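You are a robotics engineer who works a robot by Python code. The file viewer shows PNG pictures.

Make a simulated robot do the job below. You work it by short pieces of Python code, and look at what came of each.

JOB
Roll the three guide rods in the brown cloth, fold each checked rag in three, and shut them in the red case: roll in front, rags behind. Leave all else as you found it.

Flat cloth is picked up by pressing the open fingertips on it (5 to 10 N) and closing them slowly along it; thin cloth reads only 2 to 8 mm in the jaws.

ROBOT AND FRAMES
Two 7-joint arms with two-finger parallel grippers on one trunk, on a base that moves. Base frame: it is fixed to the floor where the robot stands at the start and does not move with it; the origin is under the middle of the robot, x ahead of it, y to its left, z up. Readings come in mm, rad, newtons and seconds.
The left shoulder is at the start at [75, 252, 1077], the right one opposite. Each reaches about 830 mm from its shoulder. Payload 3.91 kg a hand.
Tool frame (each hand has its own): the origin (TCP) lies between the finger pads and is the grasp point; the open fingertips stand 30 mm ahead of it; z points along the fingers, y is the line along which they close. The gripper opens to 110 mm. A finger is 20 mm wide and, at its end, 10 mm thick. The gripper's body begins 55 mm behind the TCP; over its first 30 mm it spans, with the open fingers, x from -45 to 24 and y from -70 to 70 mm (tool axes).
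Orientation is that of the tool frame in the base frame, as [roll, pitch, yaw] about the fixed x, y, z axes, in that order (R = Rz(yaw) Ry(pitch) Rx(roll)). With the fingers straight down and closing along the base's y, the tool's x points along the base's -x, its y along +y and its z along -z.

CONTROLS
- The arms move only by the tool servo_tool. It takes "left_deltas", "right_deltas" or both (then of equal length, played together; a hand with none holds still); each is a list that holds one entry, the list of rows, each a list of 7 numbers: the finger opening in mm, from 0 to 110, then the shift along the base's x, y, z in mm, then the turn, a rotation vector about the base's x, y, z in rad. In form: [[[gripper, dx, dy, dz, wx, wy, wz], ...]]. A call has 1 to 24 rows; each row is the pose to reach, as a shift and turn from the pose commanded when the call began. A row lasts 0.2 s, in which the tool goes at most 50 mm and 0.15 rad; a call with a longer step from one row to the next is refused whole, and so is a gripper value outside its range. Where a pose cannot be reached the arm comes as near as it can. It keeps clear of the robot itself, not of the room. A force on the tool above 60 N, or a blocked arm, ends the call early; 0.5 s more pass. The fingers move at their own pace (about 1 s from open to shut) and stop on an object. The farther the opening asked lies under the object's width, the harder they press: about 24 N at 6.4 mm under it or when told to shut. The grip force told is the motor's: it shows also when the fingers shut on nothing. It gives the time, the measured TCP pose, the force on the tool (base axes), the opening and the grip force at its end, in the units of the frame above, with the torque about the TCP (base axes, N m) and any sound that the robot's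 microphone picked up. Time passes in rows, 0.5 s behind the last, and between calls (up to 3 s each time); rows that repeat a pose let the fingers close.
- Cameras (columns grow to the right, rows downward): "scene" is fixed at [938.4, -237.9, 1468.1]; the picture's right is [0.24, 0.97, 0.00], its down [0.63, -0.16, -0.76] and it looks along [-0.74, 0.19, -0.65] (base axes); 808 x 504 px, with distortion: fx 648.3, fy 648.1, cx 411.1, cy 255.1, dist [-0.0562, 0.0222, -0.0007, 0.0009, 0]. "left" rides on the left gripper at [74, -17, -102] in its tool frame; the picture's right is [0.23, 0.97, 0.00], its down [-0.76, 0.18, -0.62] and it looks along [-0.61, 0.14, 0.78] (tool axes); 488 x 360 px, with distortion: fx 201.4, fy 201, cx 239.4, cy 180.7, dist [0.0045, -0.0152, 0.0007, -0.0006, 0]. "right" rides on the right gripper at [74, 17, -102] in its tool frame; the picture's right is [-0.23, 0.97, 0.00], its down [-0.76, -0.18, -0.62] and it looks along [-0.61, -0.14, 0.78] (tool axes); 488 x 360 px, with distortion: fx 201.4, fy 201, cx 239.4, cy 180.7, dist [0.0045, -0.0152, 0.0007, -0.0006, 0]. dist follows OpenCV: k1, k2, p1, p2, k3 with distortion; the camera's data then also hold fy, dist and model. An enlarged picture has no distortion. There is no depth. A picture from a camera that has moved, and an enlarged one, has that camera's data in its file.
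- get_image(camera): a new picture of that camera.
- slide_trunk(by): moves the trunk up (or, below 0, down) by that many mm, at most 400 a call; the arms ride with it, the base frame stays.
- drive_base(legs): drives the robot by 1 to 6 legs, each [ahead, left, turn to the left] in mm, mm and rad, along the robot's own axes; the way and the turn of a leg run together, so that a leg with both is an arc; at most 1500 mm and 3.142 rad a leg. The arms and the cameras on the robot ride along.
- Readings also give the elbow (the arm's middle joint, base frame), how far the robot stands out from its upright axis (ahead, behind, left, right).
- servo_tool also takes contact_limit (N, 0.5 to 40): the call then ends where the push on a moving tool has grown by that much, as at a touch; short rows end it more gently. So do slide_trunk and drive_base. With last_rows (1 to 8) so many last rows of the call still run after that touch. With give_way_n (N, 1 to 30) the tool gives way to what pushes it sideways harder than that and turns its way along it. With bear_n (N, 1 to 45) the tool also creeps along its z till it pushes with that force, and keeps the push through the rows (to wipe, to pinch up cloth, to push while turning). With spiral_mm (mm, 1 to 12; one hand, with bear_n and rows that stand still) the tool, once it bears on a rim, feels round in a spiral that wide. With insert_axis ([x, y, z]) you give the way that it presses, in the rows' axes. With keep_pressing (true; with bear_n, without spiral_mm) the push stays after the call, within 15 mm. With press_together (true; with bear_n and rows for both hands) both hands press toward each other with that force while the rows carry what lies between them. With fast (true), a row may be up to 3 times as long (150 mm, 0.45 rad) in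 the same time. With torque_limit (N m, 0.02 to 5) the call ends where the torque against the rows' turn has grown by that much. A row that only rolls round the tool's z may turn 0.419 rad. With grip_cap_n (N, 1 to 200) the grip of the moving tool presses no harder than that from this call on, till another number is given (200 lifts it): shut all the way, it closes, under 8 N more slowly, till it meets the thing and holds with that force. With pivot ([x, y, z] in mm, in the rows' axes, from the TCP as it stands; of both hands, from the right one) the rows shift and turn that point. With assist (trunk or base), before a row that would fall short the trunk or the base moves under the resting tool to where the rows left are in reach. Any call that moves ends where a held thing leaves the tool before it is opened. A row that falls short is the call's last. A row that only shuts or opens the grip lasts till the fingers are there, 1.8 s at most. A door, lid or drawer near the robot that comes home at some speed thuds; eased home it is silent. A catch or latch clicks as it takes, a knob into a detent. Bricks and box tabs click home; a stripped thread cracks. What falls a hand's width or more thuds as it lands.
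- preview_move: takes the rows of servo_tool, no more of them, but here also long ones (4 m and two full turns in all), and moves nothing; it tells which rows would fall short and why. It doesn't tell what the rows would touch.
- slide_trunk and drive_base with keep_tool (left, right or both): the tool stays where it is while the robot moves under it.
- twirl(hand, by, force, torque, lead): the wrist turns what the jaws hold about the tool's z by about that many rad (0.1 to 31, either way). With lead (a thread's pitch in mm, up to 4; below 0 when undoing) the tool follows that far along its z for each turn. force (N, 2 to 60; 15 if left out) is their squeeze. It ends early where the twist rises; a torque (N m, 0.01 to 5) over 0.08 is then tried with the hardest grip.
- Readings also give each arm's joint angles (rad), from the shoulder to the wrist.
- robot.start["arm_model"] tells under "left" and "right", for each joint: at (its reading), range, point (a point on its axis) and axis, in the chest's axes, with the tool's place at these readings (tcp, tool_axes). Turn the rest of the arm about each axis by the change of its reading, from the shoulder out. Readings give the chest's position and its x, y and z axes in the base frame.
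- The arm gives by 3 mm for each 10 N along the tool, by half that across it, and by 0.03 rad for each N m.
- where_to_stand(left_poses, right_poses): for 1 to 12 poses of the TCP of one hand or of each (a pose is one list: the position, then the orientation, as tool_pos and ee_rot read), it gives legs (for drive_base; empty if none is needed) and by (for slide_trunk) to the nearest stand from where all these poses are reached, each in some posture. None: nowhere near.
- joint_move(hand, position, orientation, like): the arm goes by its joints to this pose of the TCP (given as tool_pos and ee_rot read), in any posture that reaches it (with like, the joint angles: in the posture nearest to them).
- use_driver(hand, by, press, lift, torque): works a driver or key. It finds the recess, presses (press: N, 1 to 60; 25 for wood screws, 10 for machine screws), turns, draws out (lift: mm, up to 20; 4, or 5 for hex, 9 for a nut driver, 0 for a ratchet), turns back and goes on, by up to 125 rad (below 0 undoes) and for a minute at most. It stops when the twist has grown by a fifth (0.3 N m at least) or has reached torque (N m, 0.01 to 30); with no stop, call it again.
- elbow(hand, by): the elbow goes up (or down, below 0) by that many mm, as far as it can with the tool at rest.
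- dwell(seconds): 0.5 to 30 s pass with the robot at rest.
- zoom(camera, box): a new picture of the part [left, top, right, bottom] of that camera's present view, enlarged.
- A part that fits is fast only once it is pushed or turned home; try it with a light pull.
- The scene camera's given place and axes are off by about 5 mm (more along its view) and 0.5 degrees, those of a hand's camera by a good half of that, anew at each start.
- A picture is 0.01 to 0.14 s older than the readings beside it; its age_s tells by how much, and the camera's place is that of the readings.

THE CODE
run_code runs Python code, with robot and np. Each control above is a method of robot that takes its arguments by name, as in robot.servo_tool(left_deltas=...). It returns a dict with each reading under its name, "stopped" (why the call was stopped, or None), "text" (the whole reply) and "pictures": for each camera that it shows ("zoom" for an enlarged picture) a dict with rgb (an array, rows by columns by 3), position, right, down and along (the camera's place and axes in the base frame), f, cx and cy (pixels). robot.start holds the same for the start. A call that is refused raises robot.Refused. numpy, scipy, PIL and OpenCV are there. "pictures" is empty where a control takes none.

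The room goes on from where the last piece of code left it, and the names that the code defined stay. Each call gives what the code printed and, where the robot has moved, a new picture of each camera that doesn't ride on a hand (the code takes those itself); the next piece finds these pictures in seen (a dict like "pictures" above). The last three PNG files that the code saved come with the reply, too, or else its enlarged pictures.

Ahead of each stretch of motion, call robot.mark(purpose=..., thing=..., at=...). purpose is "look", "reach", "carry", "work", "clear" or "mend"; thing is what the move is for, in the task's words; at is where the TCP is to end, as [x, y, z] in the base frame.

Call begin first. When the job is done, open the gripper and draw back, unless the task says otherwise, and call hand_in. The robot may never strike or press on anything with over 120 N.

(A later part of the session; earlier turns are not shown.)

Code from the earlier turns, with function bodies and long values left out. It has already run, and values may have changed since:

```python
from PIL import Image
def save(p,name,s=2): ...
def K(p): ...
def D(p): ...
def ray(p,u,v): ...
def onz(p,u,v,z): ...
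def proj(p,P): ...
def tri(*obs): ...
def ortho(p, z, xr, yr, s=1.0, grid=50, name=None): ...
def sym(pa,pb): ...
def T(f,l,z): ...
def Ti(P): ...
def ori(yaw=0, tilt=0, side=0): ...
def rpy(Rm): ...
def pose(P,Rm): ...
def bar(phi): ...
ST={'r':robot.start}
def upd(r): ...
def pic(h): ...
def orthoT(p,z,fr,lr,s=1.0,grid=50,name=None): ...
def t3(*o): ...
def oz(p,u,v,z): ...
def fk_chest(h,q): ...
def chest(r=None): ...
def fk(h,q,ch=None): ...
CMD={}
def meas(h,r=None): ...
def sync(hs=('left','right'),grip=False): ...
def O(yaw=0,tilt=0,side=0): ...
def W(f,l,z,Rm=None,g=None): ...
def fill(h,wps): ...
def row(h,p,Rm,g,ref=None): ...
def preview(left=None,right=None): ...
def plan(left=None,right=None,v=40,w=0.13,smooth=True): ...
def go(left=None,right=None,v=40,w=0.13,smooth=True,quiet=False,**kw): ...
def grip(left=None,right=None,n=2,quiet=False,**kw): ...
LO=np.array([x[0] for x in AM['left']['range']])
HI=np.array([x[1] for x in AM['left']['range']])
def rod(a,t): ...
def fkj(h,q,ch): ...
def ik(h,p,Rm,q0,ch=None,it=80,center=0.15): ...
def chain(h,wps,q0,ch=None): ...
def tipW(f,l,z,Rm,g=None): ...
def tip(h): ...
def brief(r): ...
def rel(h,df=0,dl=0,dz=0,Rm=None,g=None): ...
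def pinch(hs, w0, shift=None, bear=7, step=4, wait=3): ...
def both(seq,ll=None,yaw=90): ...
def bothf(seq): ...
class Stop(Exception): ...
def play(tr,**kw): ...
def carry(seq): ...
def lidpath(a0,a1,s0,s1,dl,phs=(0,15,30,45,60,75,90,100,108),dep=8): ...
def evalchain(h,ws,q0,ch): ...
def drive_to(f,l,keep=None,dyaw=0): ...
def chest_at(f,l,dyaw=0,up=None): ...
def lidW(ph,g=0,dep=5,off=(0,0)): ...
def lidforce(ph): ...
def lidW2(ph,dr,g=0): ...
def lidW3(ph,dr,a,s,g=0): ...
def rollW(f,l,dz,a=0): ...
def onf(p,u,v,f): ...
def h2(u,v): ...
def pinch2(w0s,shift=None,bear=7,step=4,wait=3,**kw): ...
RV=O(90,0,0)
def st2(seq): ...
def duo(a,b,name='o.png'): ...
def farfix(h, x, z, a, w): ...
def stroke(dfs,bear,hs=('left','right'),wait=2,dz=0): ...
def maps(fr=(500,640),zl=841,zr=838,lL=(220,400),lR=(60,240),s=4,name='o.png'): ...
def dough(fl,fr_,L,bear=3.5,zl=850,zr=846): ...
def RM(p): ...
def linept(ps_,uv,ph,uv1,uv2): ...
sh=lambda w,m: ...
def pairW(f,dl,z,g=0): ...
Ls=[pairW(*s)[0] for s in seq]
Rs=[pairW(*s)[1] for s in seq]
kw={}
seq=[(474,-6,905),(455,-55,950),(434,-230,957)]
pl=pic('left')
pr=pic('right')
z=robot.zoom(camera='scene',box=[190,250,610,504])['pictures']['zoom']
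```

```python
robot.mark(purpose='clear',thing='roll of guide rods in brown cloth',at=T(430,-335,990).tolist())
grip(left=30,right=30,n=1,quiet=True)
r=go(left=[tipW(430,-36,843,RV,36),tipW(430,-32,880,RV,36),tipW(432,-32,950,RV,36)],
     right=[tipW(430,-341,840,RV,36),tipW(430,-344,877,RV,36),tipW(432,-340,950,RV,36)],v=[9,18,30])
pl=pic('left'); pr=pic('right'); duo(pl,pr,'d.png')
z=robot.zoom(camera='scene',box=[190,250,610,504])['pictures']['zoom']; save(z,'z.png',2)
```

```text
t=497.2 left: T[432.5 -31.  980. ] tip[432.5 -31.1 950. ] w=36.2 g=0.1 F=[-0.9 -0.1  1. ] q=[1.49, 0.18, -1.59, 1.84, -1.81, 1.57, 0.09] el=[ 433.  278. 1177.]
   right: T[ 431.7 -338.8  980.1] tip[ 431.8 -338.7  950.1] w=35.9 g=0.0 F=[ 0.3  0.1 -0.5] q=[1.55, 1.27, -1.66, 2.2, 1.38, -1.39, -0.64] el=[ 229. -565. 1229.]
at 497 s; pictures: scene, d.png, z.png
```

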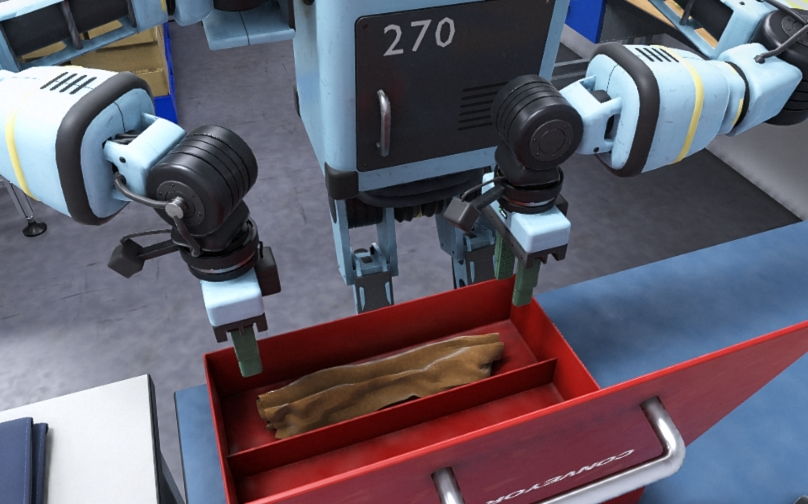

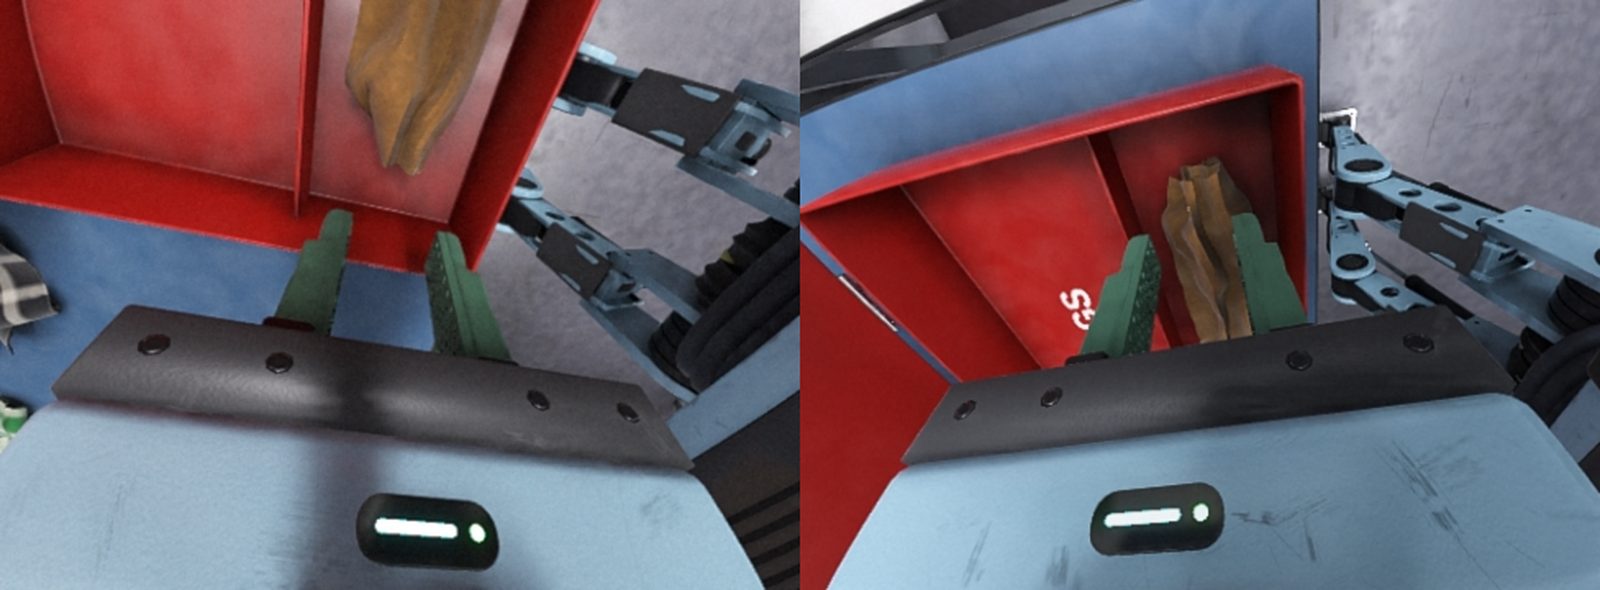

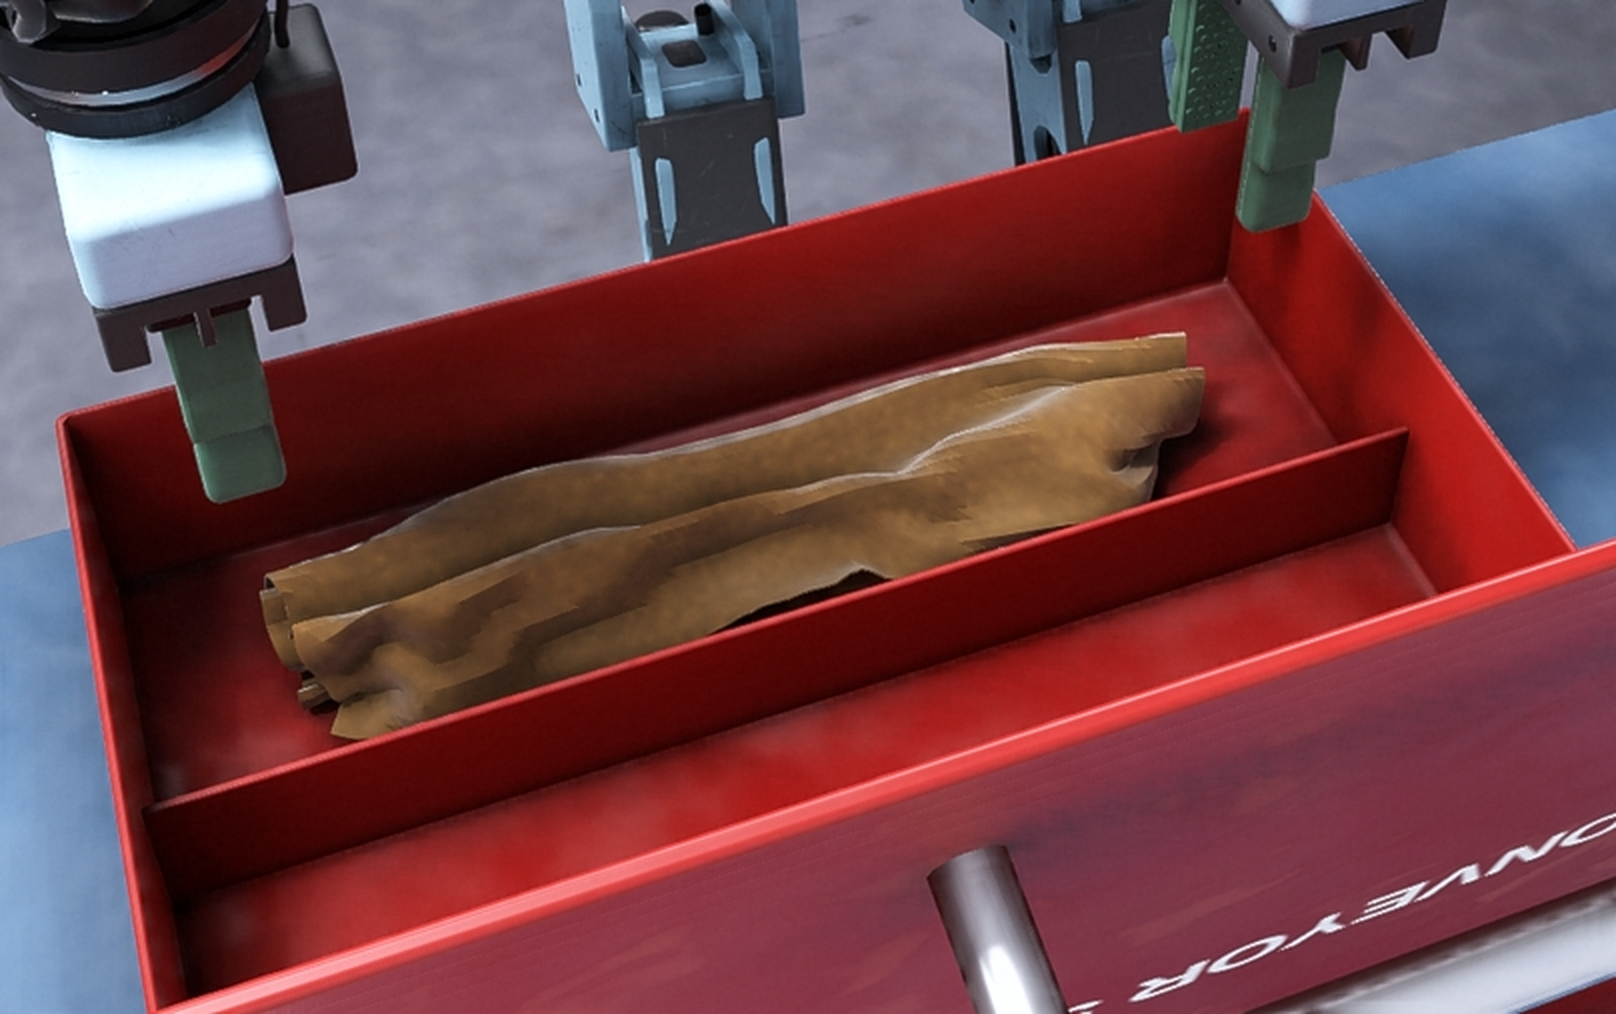

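```python
robot.mark(purpose='reach',thing='black checked rag',at=T(735,190,860).tolist())
r=drive_to(220,420)
print(r['text'][-500:])
pl=pic('left'); pr=pic('right'); duo(pl,pr,'d.png')
```

```text
base [217. 429.] 0.096 stopped: None
t=501.4 left: T[552.3 398.9 980. ] tip[552.3 398.9 950. ] w=36.2 g=0.2 F=[-1.2 -0.3  0.6] q=[1.49, 0.18, -1.59, 1.84, -1.81, 1.57, 0.09] el=[ 553.  707. 1177.]
   right: T[551.3  91.3 980.4] tip[551.4  91.3 950.4] w=35.9 g=0.0 F=[ 0.2 -0.1 -0.4] q=[1.55, 1.27, -1.66, 2.2, 1.38, -1.39, -0.64] el=[ 349. -135. 1229.]
orce: [0.2, -0.1, -0.4]
right_moment: [0.0, 0.01, 0.0]
right_width: 35.9
right_grasp_force: 0.0
right_joint angles: [1.553, 1.271, -1.66, 2.196, 1.377, -1.393, -0.635]
right_elbow: [361.0, -98.1, 1228.8]
trunk travel left (down, up): [-507.0, 7.0]
robot x, y, heading: [172.1, 449.1, 0.096]
stands out: [410.0, 280.0, 340.0, 630.0]
chest position: [162.5, 446.6, 1256.8]
chest axes: [[0.9834, 0.0953, -0.1544], [-0.0966, 0.9953, -0.0005], [0.1536, 0.0154, 0.988]]
stops so far: 3, the hardest at 94 N
at 501 s; pictures: scene, d.png
```

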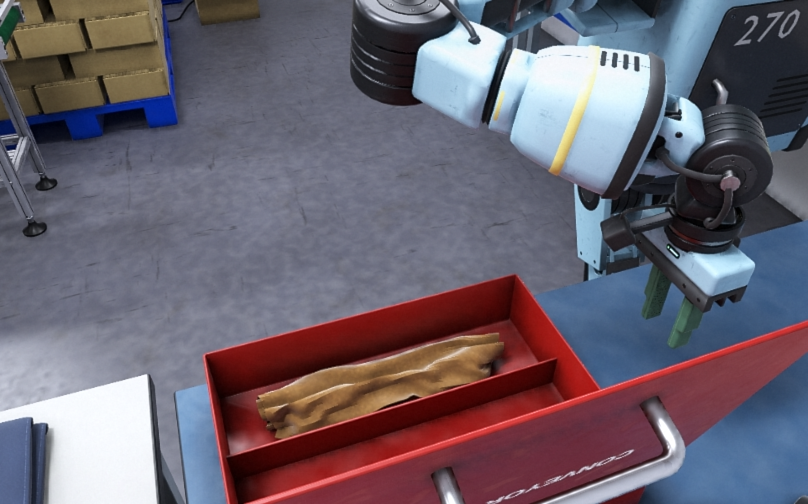

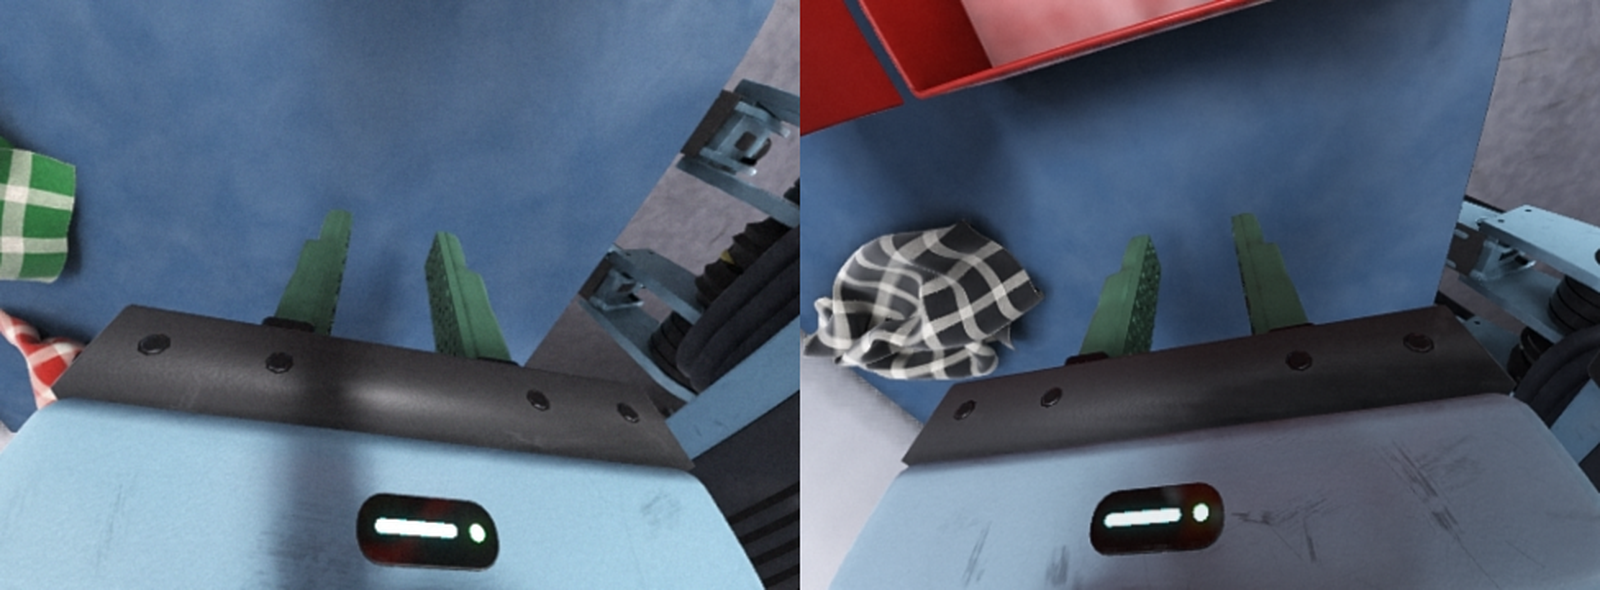

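```python
zr1=robot.zoom(camera='right',box=[0,120,160,245])['pictures']['zoom']; save(zr1,'z.png',3)
pr1=pr
print(zr1['rgb'].shape)
```

```text
(360, 488, 3)
at 501 s; pictures: z.png
```

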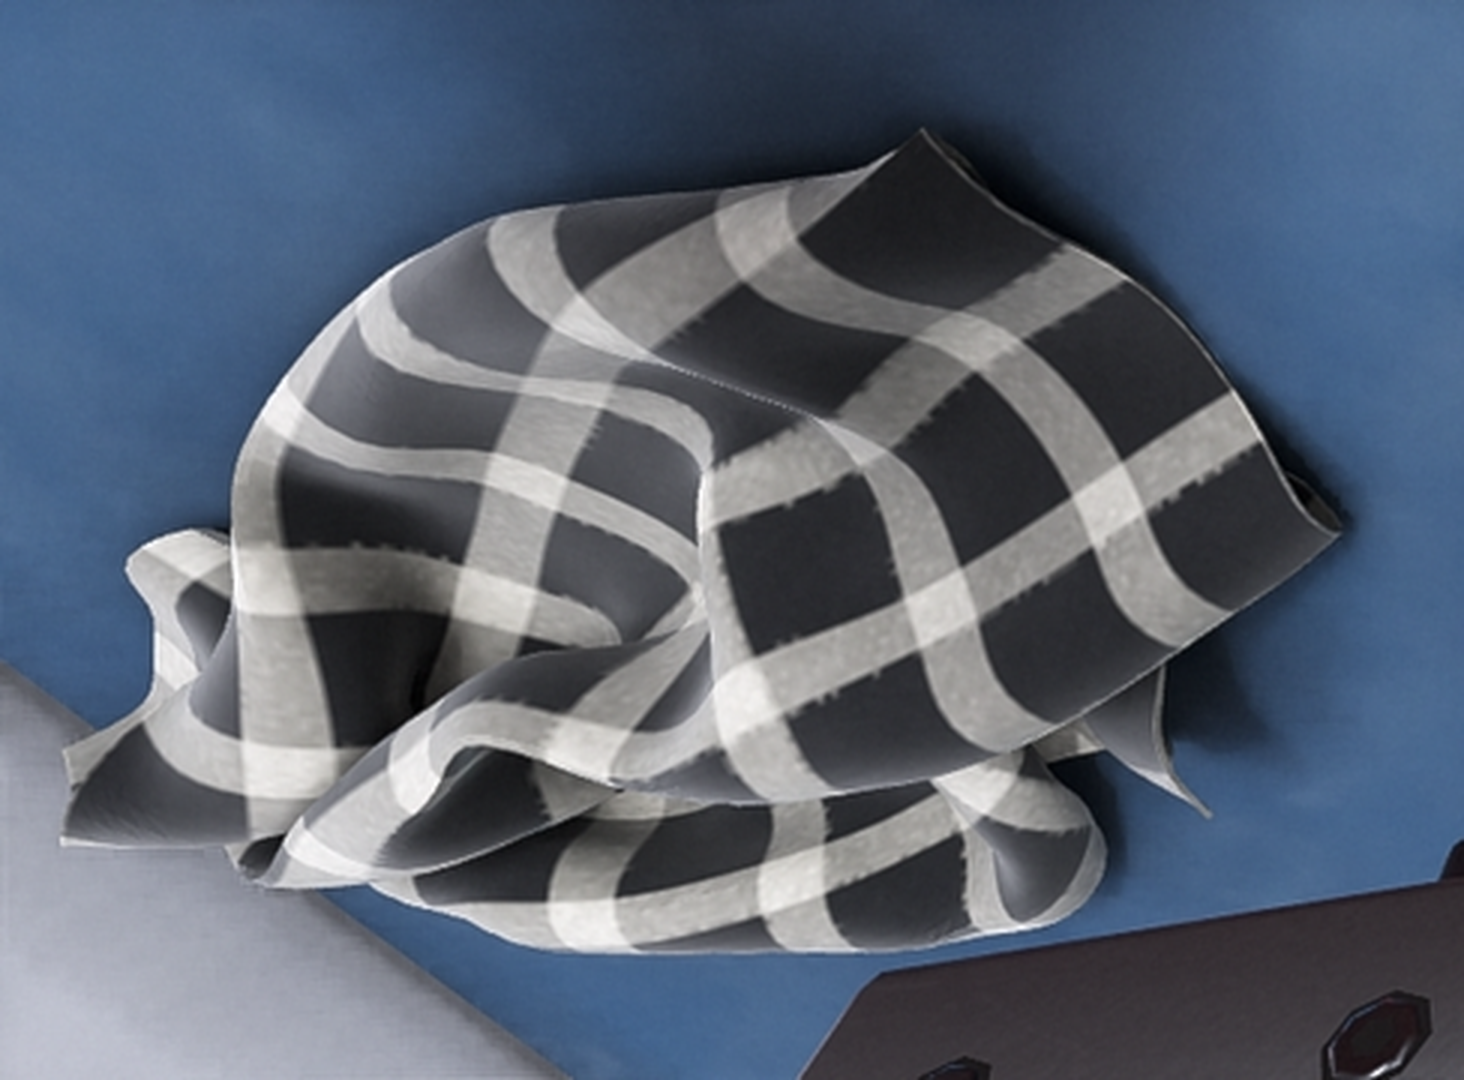

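```python
h3=lambda u,v:(u/3-1/3,v/3-1/3)
for uv in [(1210,815),(1340,530),(920,130),(65,840),(1165,660),(1110,750),(1100,870)]:
    print(uv,[oz(zr1,*h3(*uv),z).tolist() for z in (824,840,860)])
```

```text
(1210, 815) [[798.4, 258.4, 824.0], [782.1, 243.5, 840.0], [761.7, 225.0, 860.0]]
(1340, 530) [[727.5, 188.3, 824.0], [715.5, 177.8, 840.0], [700.6, 164.6, 860.0]]
(920, 130) [[753.3, 94.7, 824.0], [739.8, 90.0, 840.0], [722.8, 84.1, 860.0]]
(65, 840) [[1065.0, 207.3, 824.0], [1032.2, 195.6, 840.0], [991.2, 181.0, 860.0]]
(1165, 660) [[781.2, 212.3, 824.0], [765.9, 200.3, 840.0], [746.9, 185.3, 860.0]]
(1110, 750) [[808.5, 234.2, 824.0], [791.5, 220.8, 840.0], [770.3, 204.2, 860.0]]
(1100, 870) [[834.5, 270.1, 824.0], [815.9, 254.5, 840.0], [792.8, 235.1, 860.0]]
at 501 s; pictures: none, as the robot has not moved
```

```python
sync()
ws=[tipW(640,200,945,RV,36),tipW(772,245,905,RV,36)]
preview(right=ws+[tipW(795,255,822,RV,36)])
chain('right',ws+[tipW(795,255,822,RV,36)],ST['r']['right_joint angles'])
```

```text
every row is in reach
   [640. 200. 975.] [ 1.58  0.83 -1.65  1.89  1.41 -1.42 -0.5 ] err 0 margin 0.58 [ 468.  -51. 1215.]
   [772. 245. 935.] [ 1.49  0.43 -1.56  1.18  1.41 -1.41 -0.82] err 0 margin 0.60 [ 531.   61. 1181.]
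   [795. 255. 852.] [ 1.3   0.24 -1.39  0.8   1.22 -1.34 -1.01] err 0 margin 0.64 [ 528.  122. 1123.]
at 501 s; pictures: scene
```

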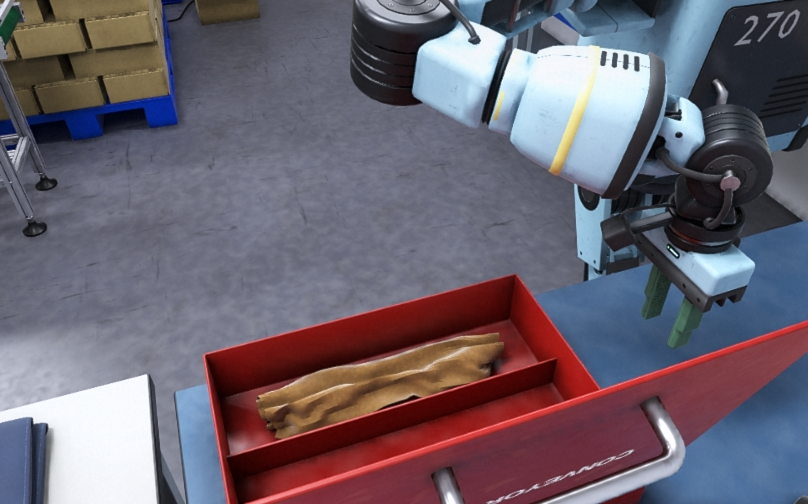

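```python
robot.mark(purpose='reach',thing='corner of the black checked rag',at=T(785,245,855).tolist())
r=go(right=[tipW(640,195,945,RV,36),tipW(768,250,900,RV,36)],v=[36,30])
pr=pic('right'); pl=pic('left'); save(pr,'r.png',3)
zr2=robot.zoom(camera='right',box=[120,0,360,180])['pictures']['zoom']; save(zr2,'z.png',3)
```

```text
t=503.7 left: T[552.3 398.5 980.1] tip[552.3 398.5 950.1] w=36.2 g=0.0 F=[-0.9 -0.1  1.1] q=[1.49, 0.18, -1.59, 1.84, -1.81, 1.57, 0.09] el=[ 553.  707. 1177.]
   right: T[768.1 249.3 929.7] tip[768.  249.4 899.7] w=35.9 g=0.0 F=[ 0.3  0.3 -0.4] q=[1.5, 0.43, -1.6, 1.19, 1.43, -1.38, -0.81] el=[ 532.   62. 1183.]
at 504 s; pictures: scene, r.png, z.png
```

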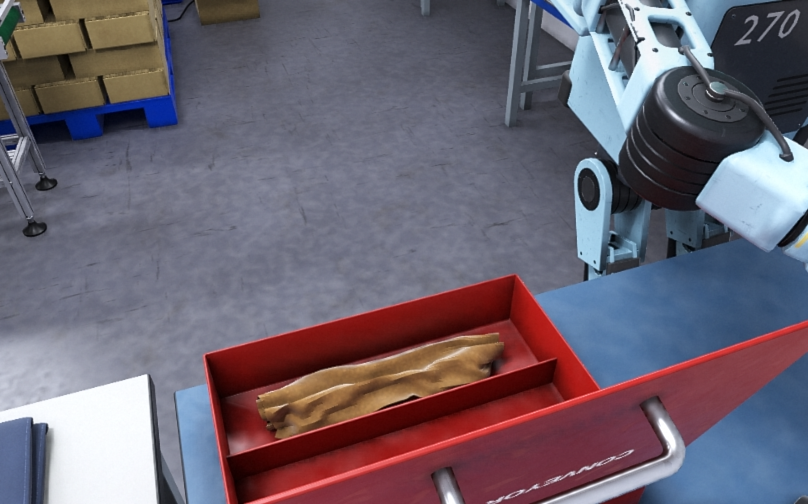

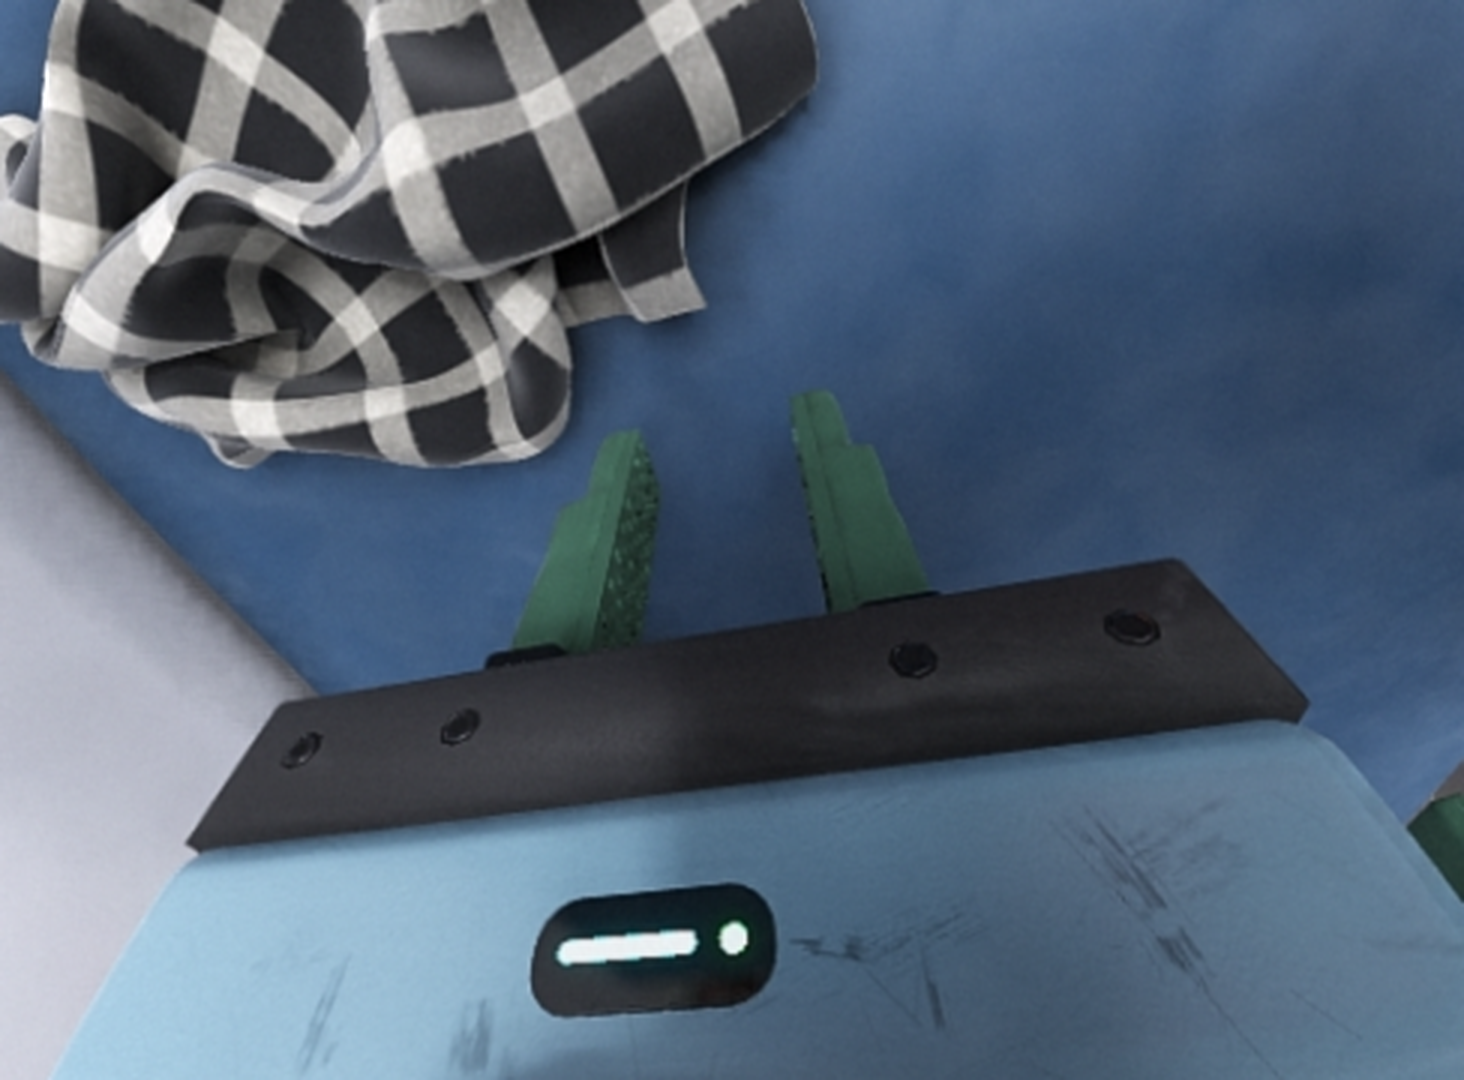

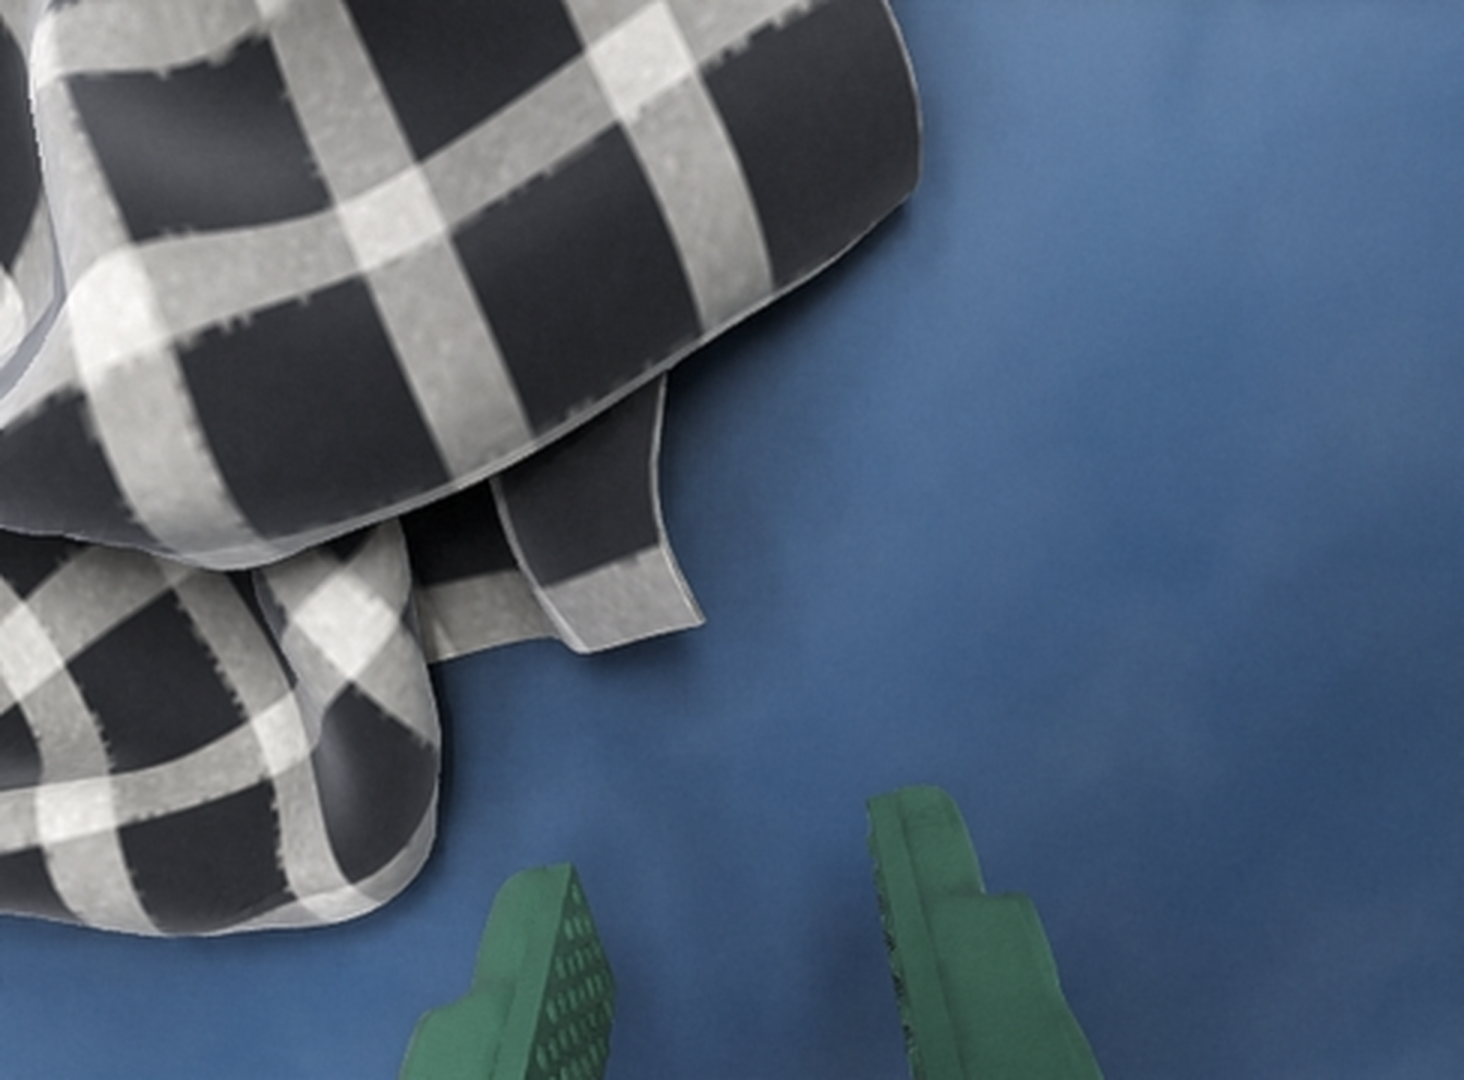

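```python
print(t3((zr1,*h3(1210,815)),(zr2,*h3(705,622))))
for nm,uv in dict(corner=(705,622),fold=(582,653),under=(555,637),lobe=(430,660),lobe2=(440,780),top1=(667,372),top2=(492,478)).items():
    print(nm,[oz(zr2,*h3(*uv),z).tolist() for z in (823,835,850)])
```

```text
(array([766.4, 229.4, 855.4]), [0.1, 0.1])
corner [[769.1, 239.2, 823.0], [768.1, 235.6, 835.0], [766.8, 231.1, 850.0]]
fold [[791.4, 239.5, 823.0], [789.1, 235.9, 835.0], [786.3, 231.4, 850.0]]
under [[795.2, 235.8, 823.0], [792.7, 232.4, 835.0], [789.6, 228.1, 850.0]]
lobe [[817.9, 234.7, 823.0], [814.1, 231.3, 835.0], [809.4, 227.1, 850.0]]
lobe2 [[824.6, 256.2, 823.0], [820.4, 251.6, 835.0], [815.2, 245.9, 850.0]]
top1 [[765.9, 201.6, 823.0], [765.1, 200.1, 835.0], [764.1, 198.3, 850.0]]
top2 [[797.2, 209.5, 823.0], [794.6, 207.6, 835.0], [791.3, 205.2, 850.0]]
at 504 s; pictures: none, as the robot has not moved
```

```python
def proj(p,X):
    d=T(*X)-np.array(p['position']); x=d@np.array(p['right']); y=d@np.array(p['down']); z=d@np.array(p['along'])
    u,v=x/z,y/z
    if 'dist' in p and p['dist'] is not None:
        k=p['dist']; r2=u*u+v*v; c=1+k[0]*r2+k[1]*r2*r2
        u,v=u*c+2*k[2]*u*v+k[3]*(r2+2*u*u), v*c+k[2]*(r2+2*v*v)+2*k[3]*u*v
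    return p['cx']+p['f']*u, p['cy']+p.get('fy',p['f'])*v
from PIL import ImageDraw
def epi(pa,uvs,pb,name,zs=(823,830,840,850,860,870),s=3,crop=None):
    im=Image.fromarray(pb['rgb'].astype(np.uint8)); im=im.resize((im.width*s,im.height*s),Image.LANCZOS); d=ImageDraw.Draw(im)
    cols=['red','yellow','lime','cyan','magenta','orange']
    for i,uv in enumerate(uvs):
        for z in zs:
            u,v=proj(pb,oz(pa,*uv,z)); u=(u+0.5)*s; v=(v+0.5)*s
            d.ellipse([u-2,v-2,u+2,v+2],fill=cols[i%6]); d.text((u+3,v-3),str(z),fill=cols[i%6])
    if crop: im=im.crop(crop); im=im.resize((im.width*3,im.height*3),Image.LANCZOS)
    im.save(name)
epi(zr2,[h3(705,622),h3(582,653),h3(660,545),h3(535,590),h3(555,637)],zr1,'e.png',crop=(1020,600,1400,960))
```

```text
at 504 s; pictures: e.png
```

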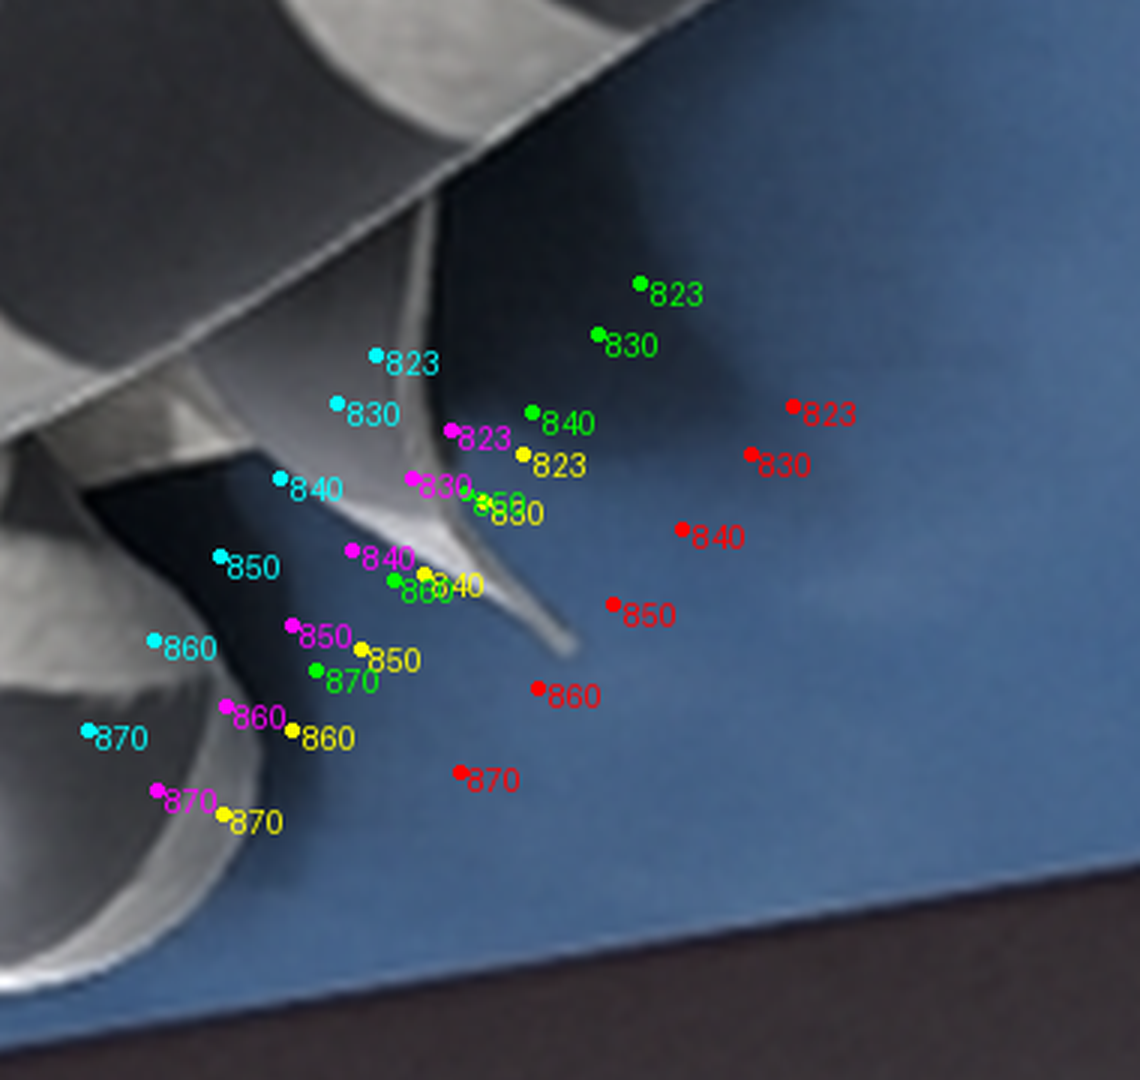

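```python
R45=O(90,45,0)
ws=[tipW(748,222,874,R45,26),tipW(777,221,843,R45,26)]
preview(right=ws); chain('right',ws,ST['r']['right_joint angles'])
r=go(right=ws,v=[25,11])
pr=pic('right'); zr3=robot.zoom(camera='right',box=[160,70,320,190])['pictures']['zoom']; save(zr3,'z.png',3)
```

```text
every row is in reach
   [727. 222. 895.] [ 0.91  0.73 -1.23  1.85  0.22 -1.15 -0.35] err 0 margin 0.66 [ 415.  -28. 1068.]
   [756. 221. 864.] [ 0.84  0.64 -1.13  1.67  0.19 -1.05 -0.45] err 0 margin 0.84 [ 414.   -3. 1043.]
t=506.2 left: T[552.2 398.4 980. ] tip[552.1 398.4 950. ] w=36.2 g=0.0 F=[-1.   0.   0.9] q=[1.5, 0.18, -1.59, 1.84, -1.81, 1.57, 0.09] el=[ 554.  707. 1176.]
   right: T[756.2 220.1 863.8] tip[777.5 220.1 842.6] w=25.9 g=0.0 F=[ 0.1 -0.3  0. ] q=[1.28, 0.69, -1.75, 1.68, 0.27, -0.96, -0.02] el=[ 472.  -16. 1130.]
at 506 s; pictures: scene, z.png
```

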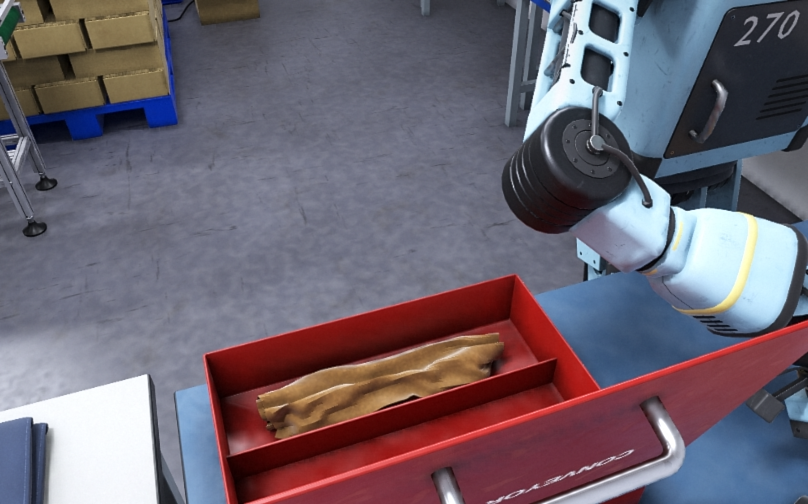

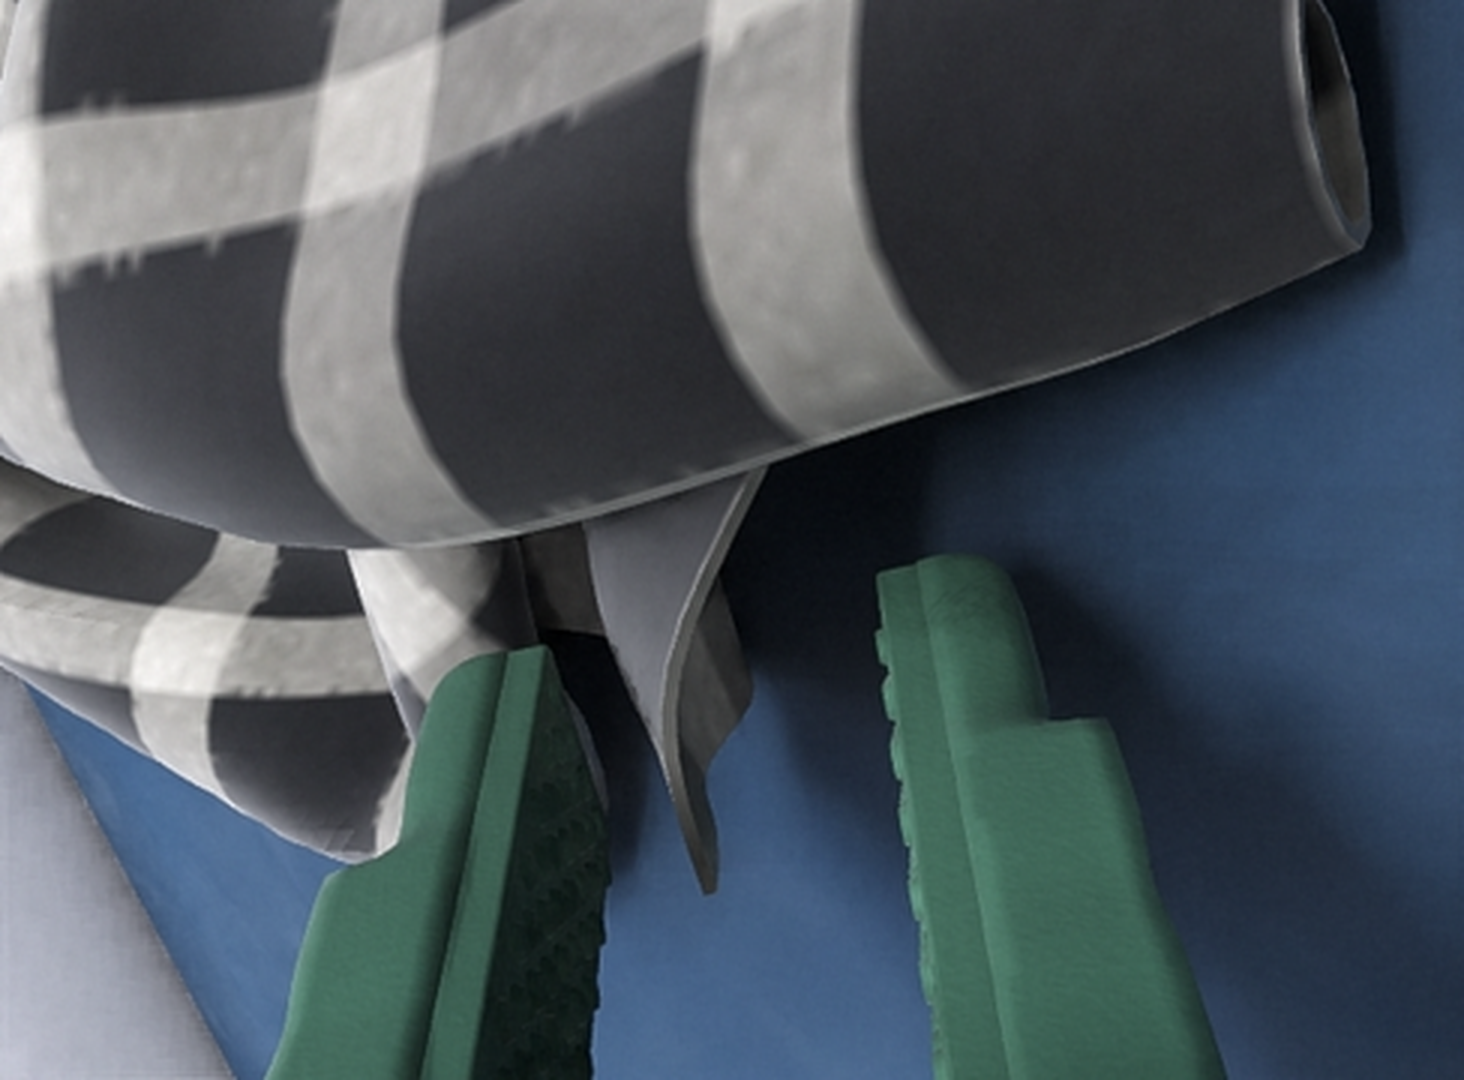

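```python
r=grip(right=0,n=2)
print(LO,HI)
wr=[tipW(740,260,950,O(90,40,15),0),tipW(680,350,1150,O(90,20,50),0),tipW(640,430,1340,O(90,0,75),0)]
wl=[tipW(570,520,1000,O(90,0,-20),36),tipW(600,620,1120,O(90,0,-50),36),tipW(630,660,1180,O(90,0,-80),36)]
chain('right',wr,ST['r']['right_joint angles']); chain('left',wl,ST['r']['left_joint angles'])
preview(left=wl,right=wr)
pl=pic('left'); save(pl,'l.png',3)
```

```text
t=506.9 left: T[552.2 398.4 980. ] tip[552.1 398.4 950. ] w=36.2 g=0.0 F=[-0.9  0.1  0.9] q=[1.5, 0.18, -1.59, 1.84, -1.81, 1.57, 0.09] el=[ 554.  707. 1176.]
   right: T[756.2 220.1 863.9] tip[777.5 220.1 842.7] w=1.9 g=24.3 F=[-0.1 -0.1  0. ] q=[1.28, 0.69, -1.75, 1.68, 0.27, -0.96, -0.02] el=[ 472.  -16. 1130.]
[-1.15192 -0.40143 -2.56563  0.03491 -2.86234 -2.00713 -3.00197] [2.96706 2.56563 2.56563 2.51327 2.86234 2.00713 3.00197]
   [721. 254. 972.] [ 1.11  0.8  -1.25  1.99  0.56 -1.11 -0.25] err 0 margin 0.53 [ 436.  -46. 1115.]
   [ 670.  328. 1168.] [ 1.36  0.84 -1.02  2.07  1.47 -1.   -0.27] err 0 margin 0.45 [ 455.  -58. 1181.]
   [ 640.  401. 1348.] [ 1.46  0.54 -0.73  1.82  1.96 -1.06 -0.37] err 0 margin 0.69 [ 516.   19. 1196.]
   [ 570.  530. 1028.] [ 1.56  0.79 -1.53  2.17 -1.65  1.23 -0.2 ] err 0 margin 0.35 [ 484.  892. 1212.]
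   [ 600.  643. 1139.] [ 1.27  1.21 -1.01  2.04 -1.01  1.15 -0.87] err 0 margin 0.47 [ 365.  981. 1206.]
   [ 630.  690. 1185.] [ 0.94  1.21 -0.7   1.79 -0.49  1.17 -1.31] err 0 margin 0.73 [ 343.  983. 1174.]
every row is in reach
at 507 s; pictures: scene, l.png
```

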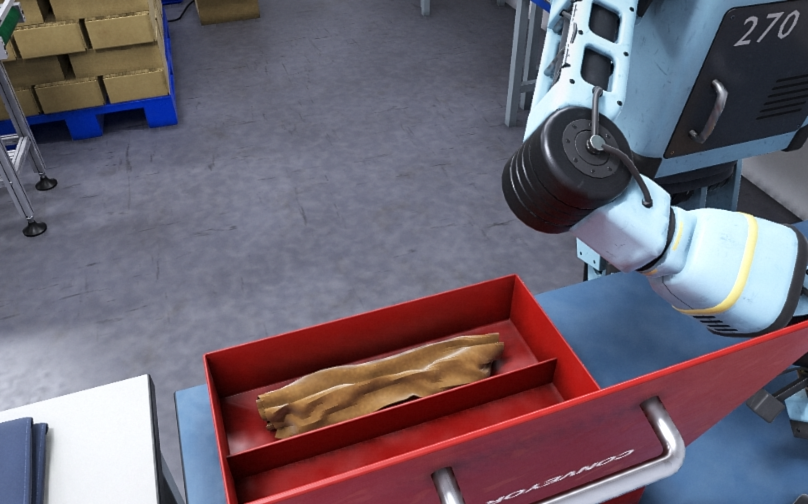

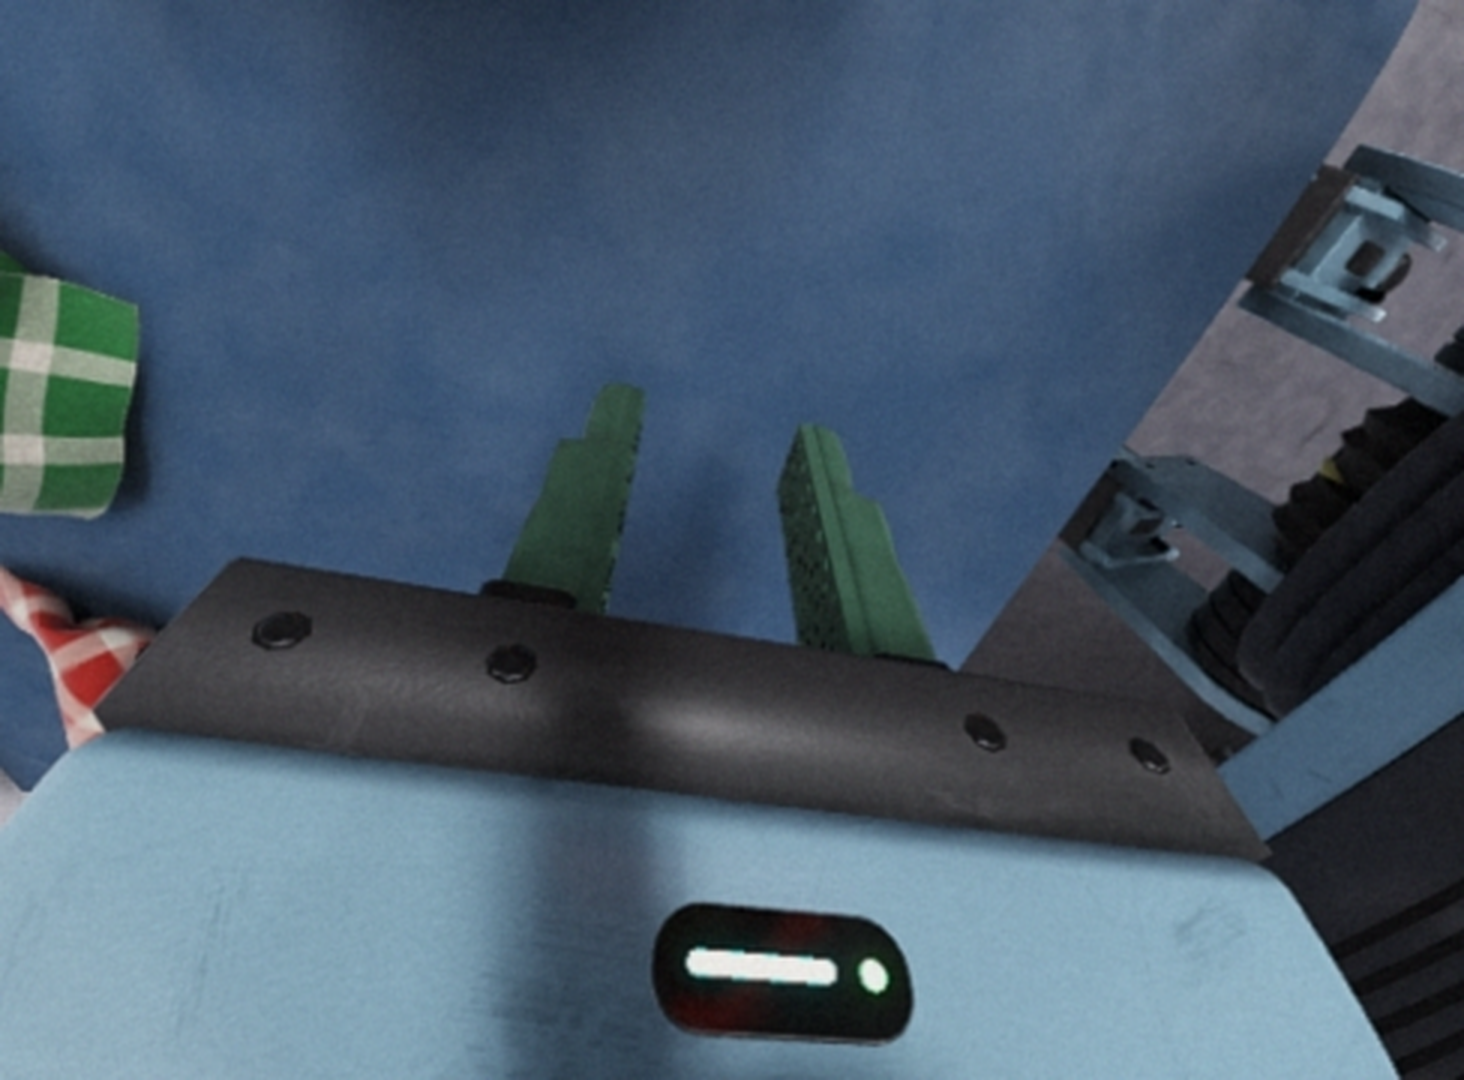

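```python
P0=robot.start['pictures']
duo(P0['left'],P0['right'],'d.png'); save(P0['scene'],'s.png',2)
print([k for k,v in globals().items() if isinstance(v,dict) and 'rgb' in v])
```

```text
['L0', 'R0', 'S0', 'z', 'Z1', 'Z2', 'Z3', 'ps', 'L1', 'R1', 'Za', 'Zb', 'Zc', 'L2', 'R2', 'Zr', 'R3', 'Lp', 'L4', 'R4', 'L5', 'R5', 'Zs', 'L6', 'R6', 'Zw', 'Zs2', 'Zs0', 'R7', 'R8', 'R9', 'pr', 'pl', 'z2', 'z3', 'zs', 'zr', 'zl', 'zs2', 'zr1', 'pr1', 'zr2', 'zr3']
at 507 s; pictures: d.png, s.png
```

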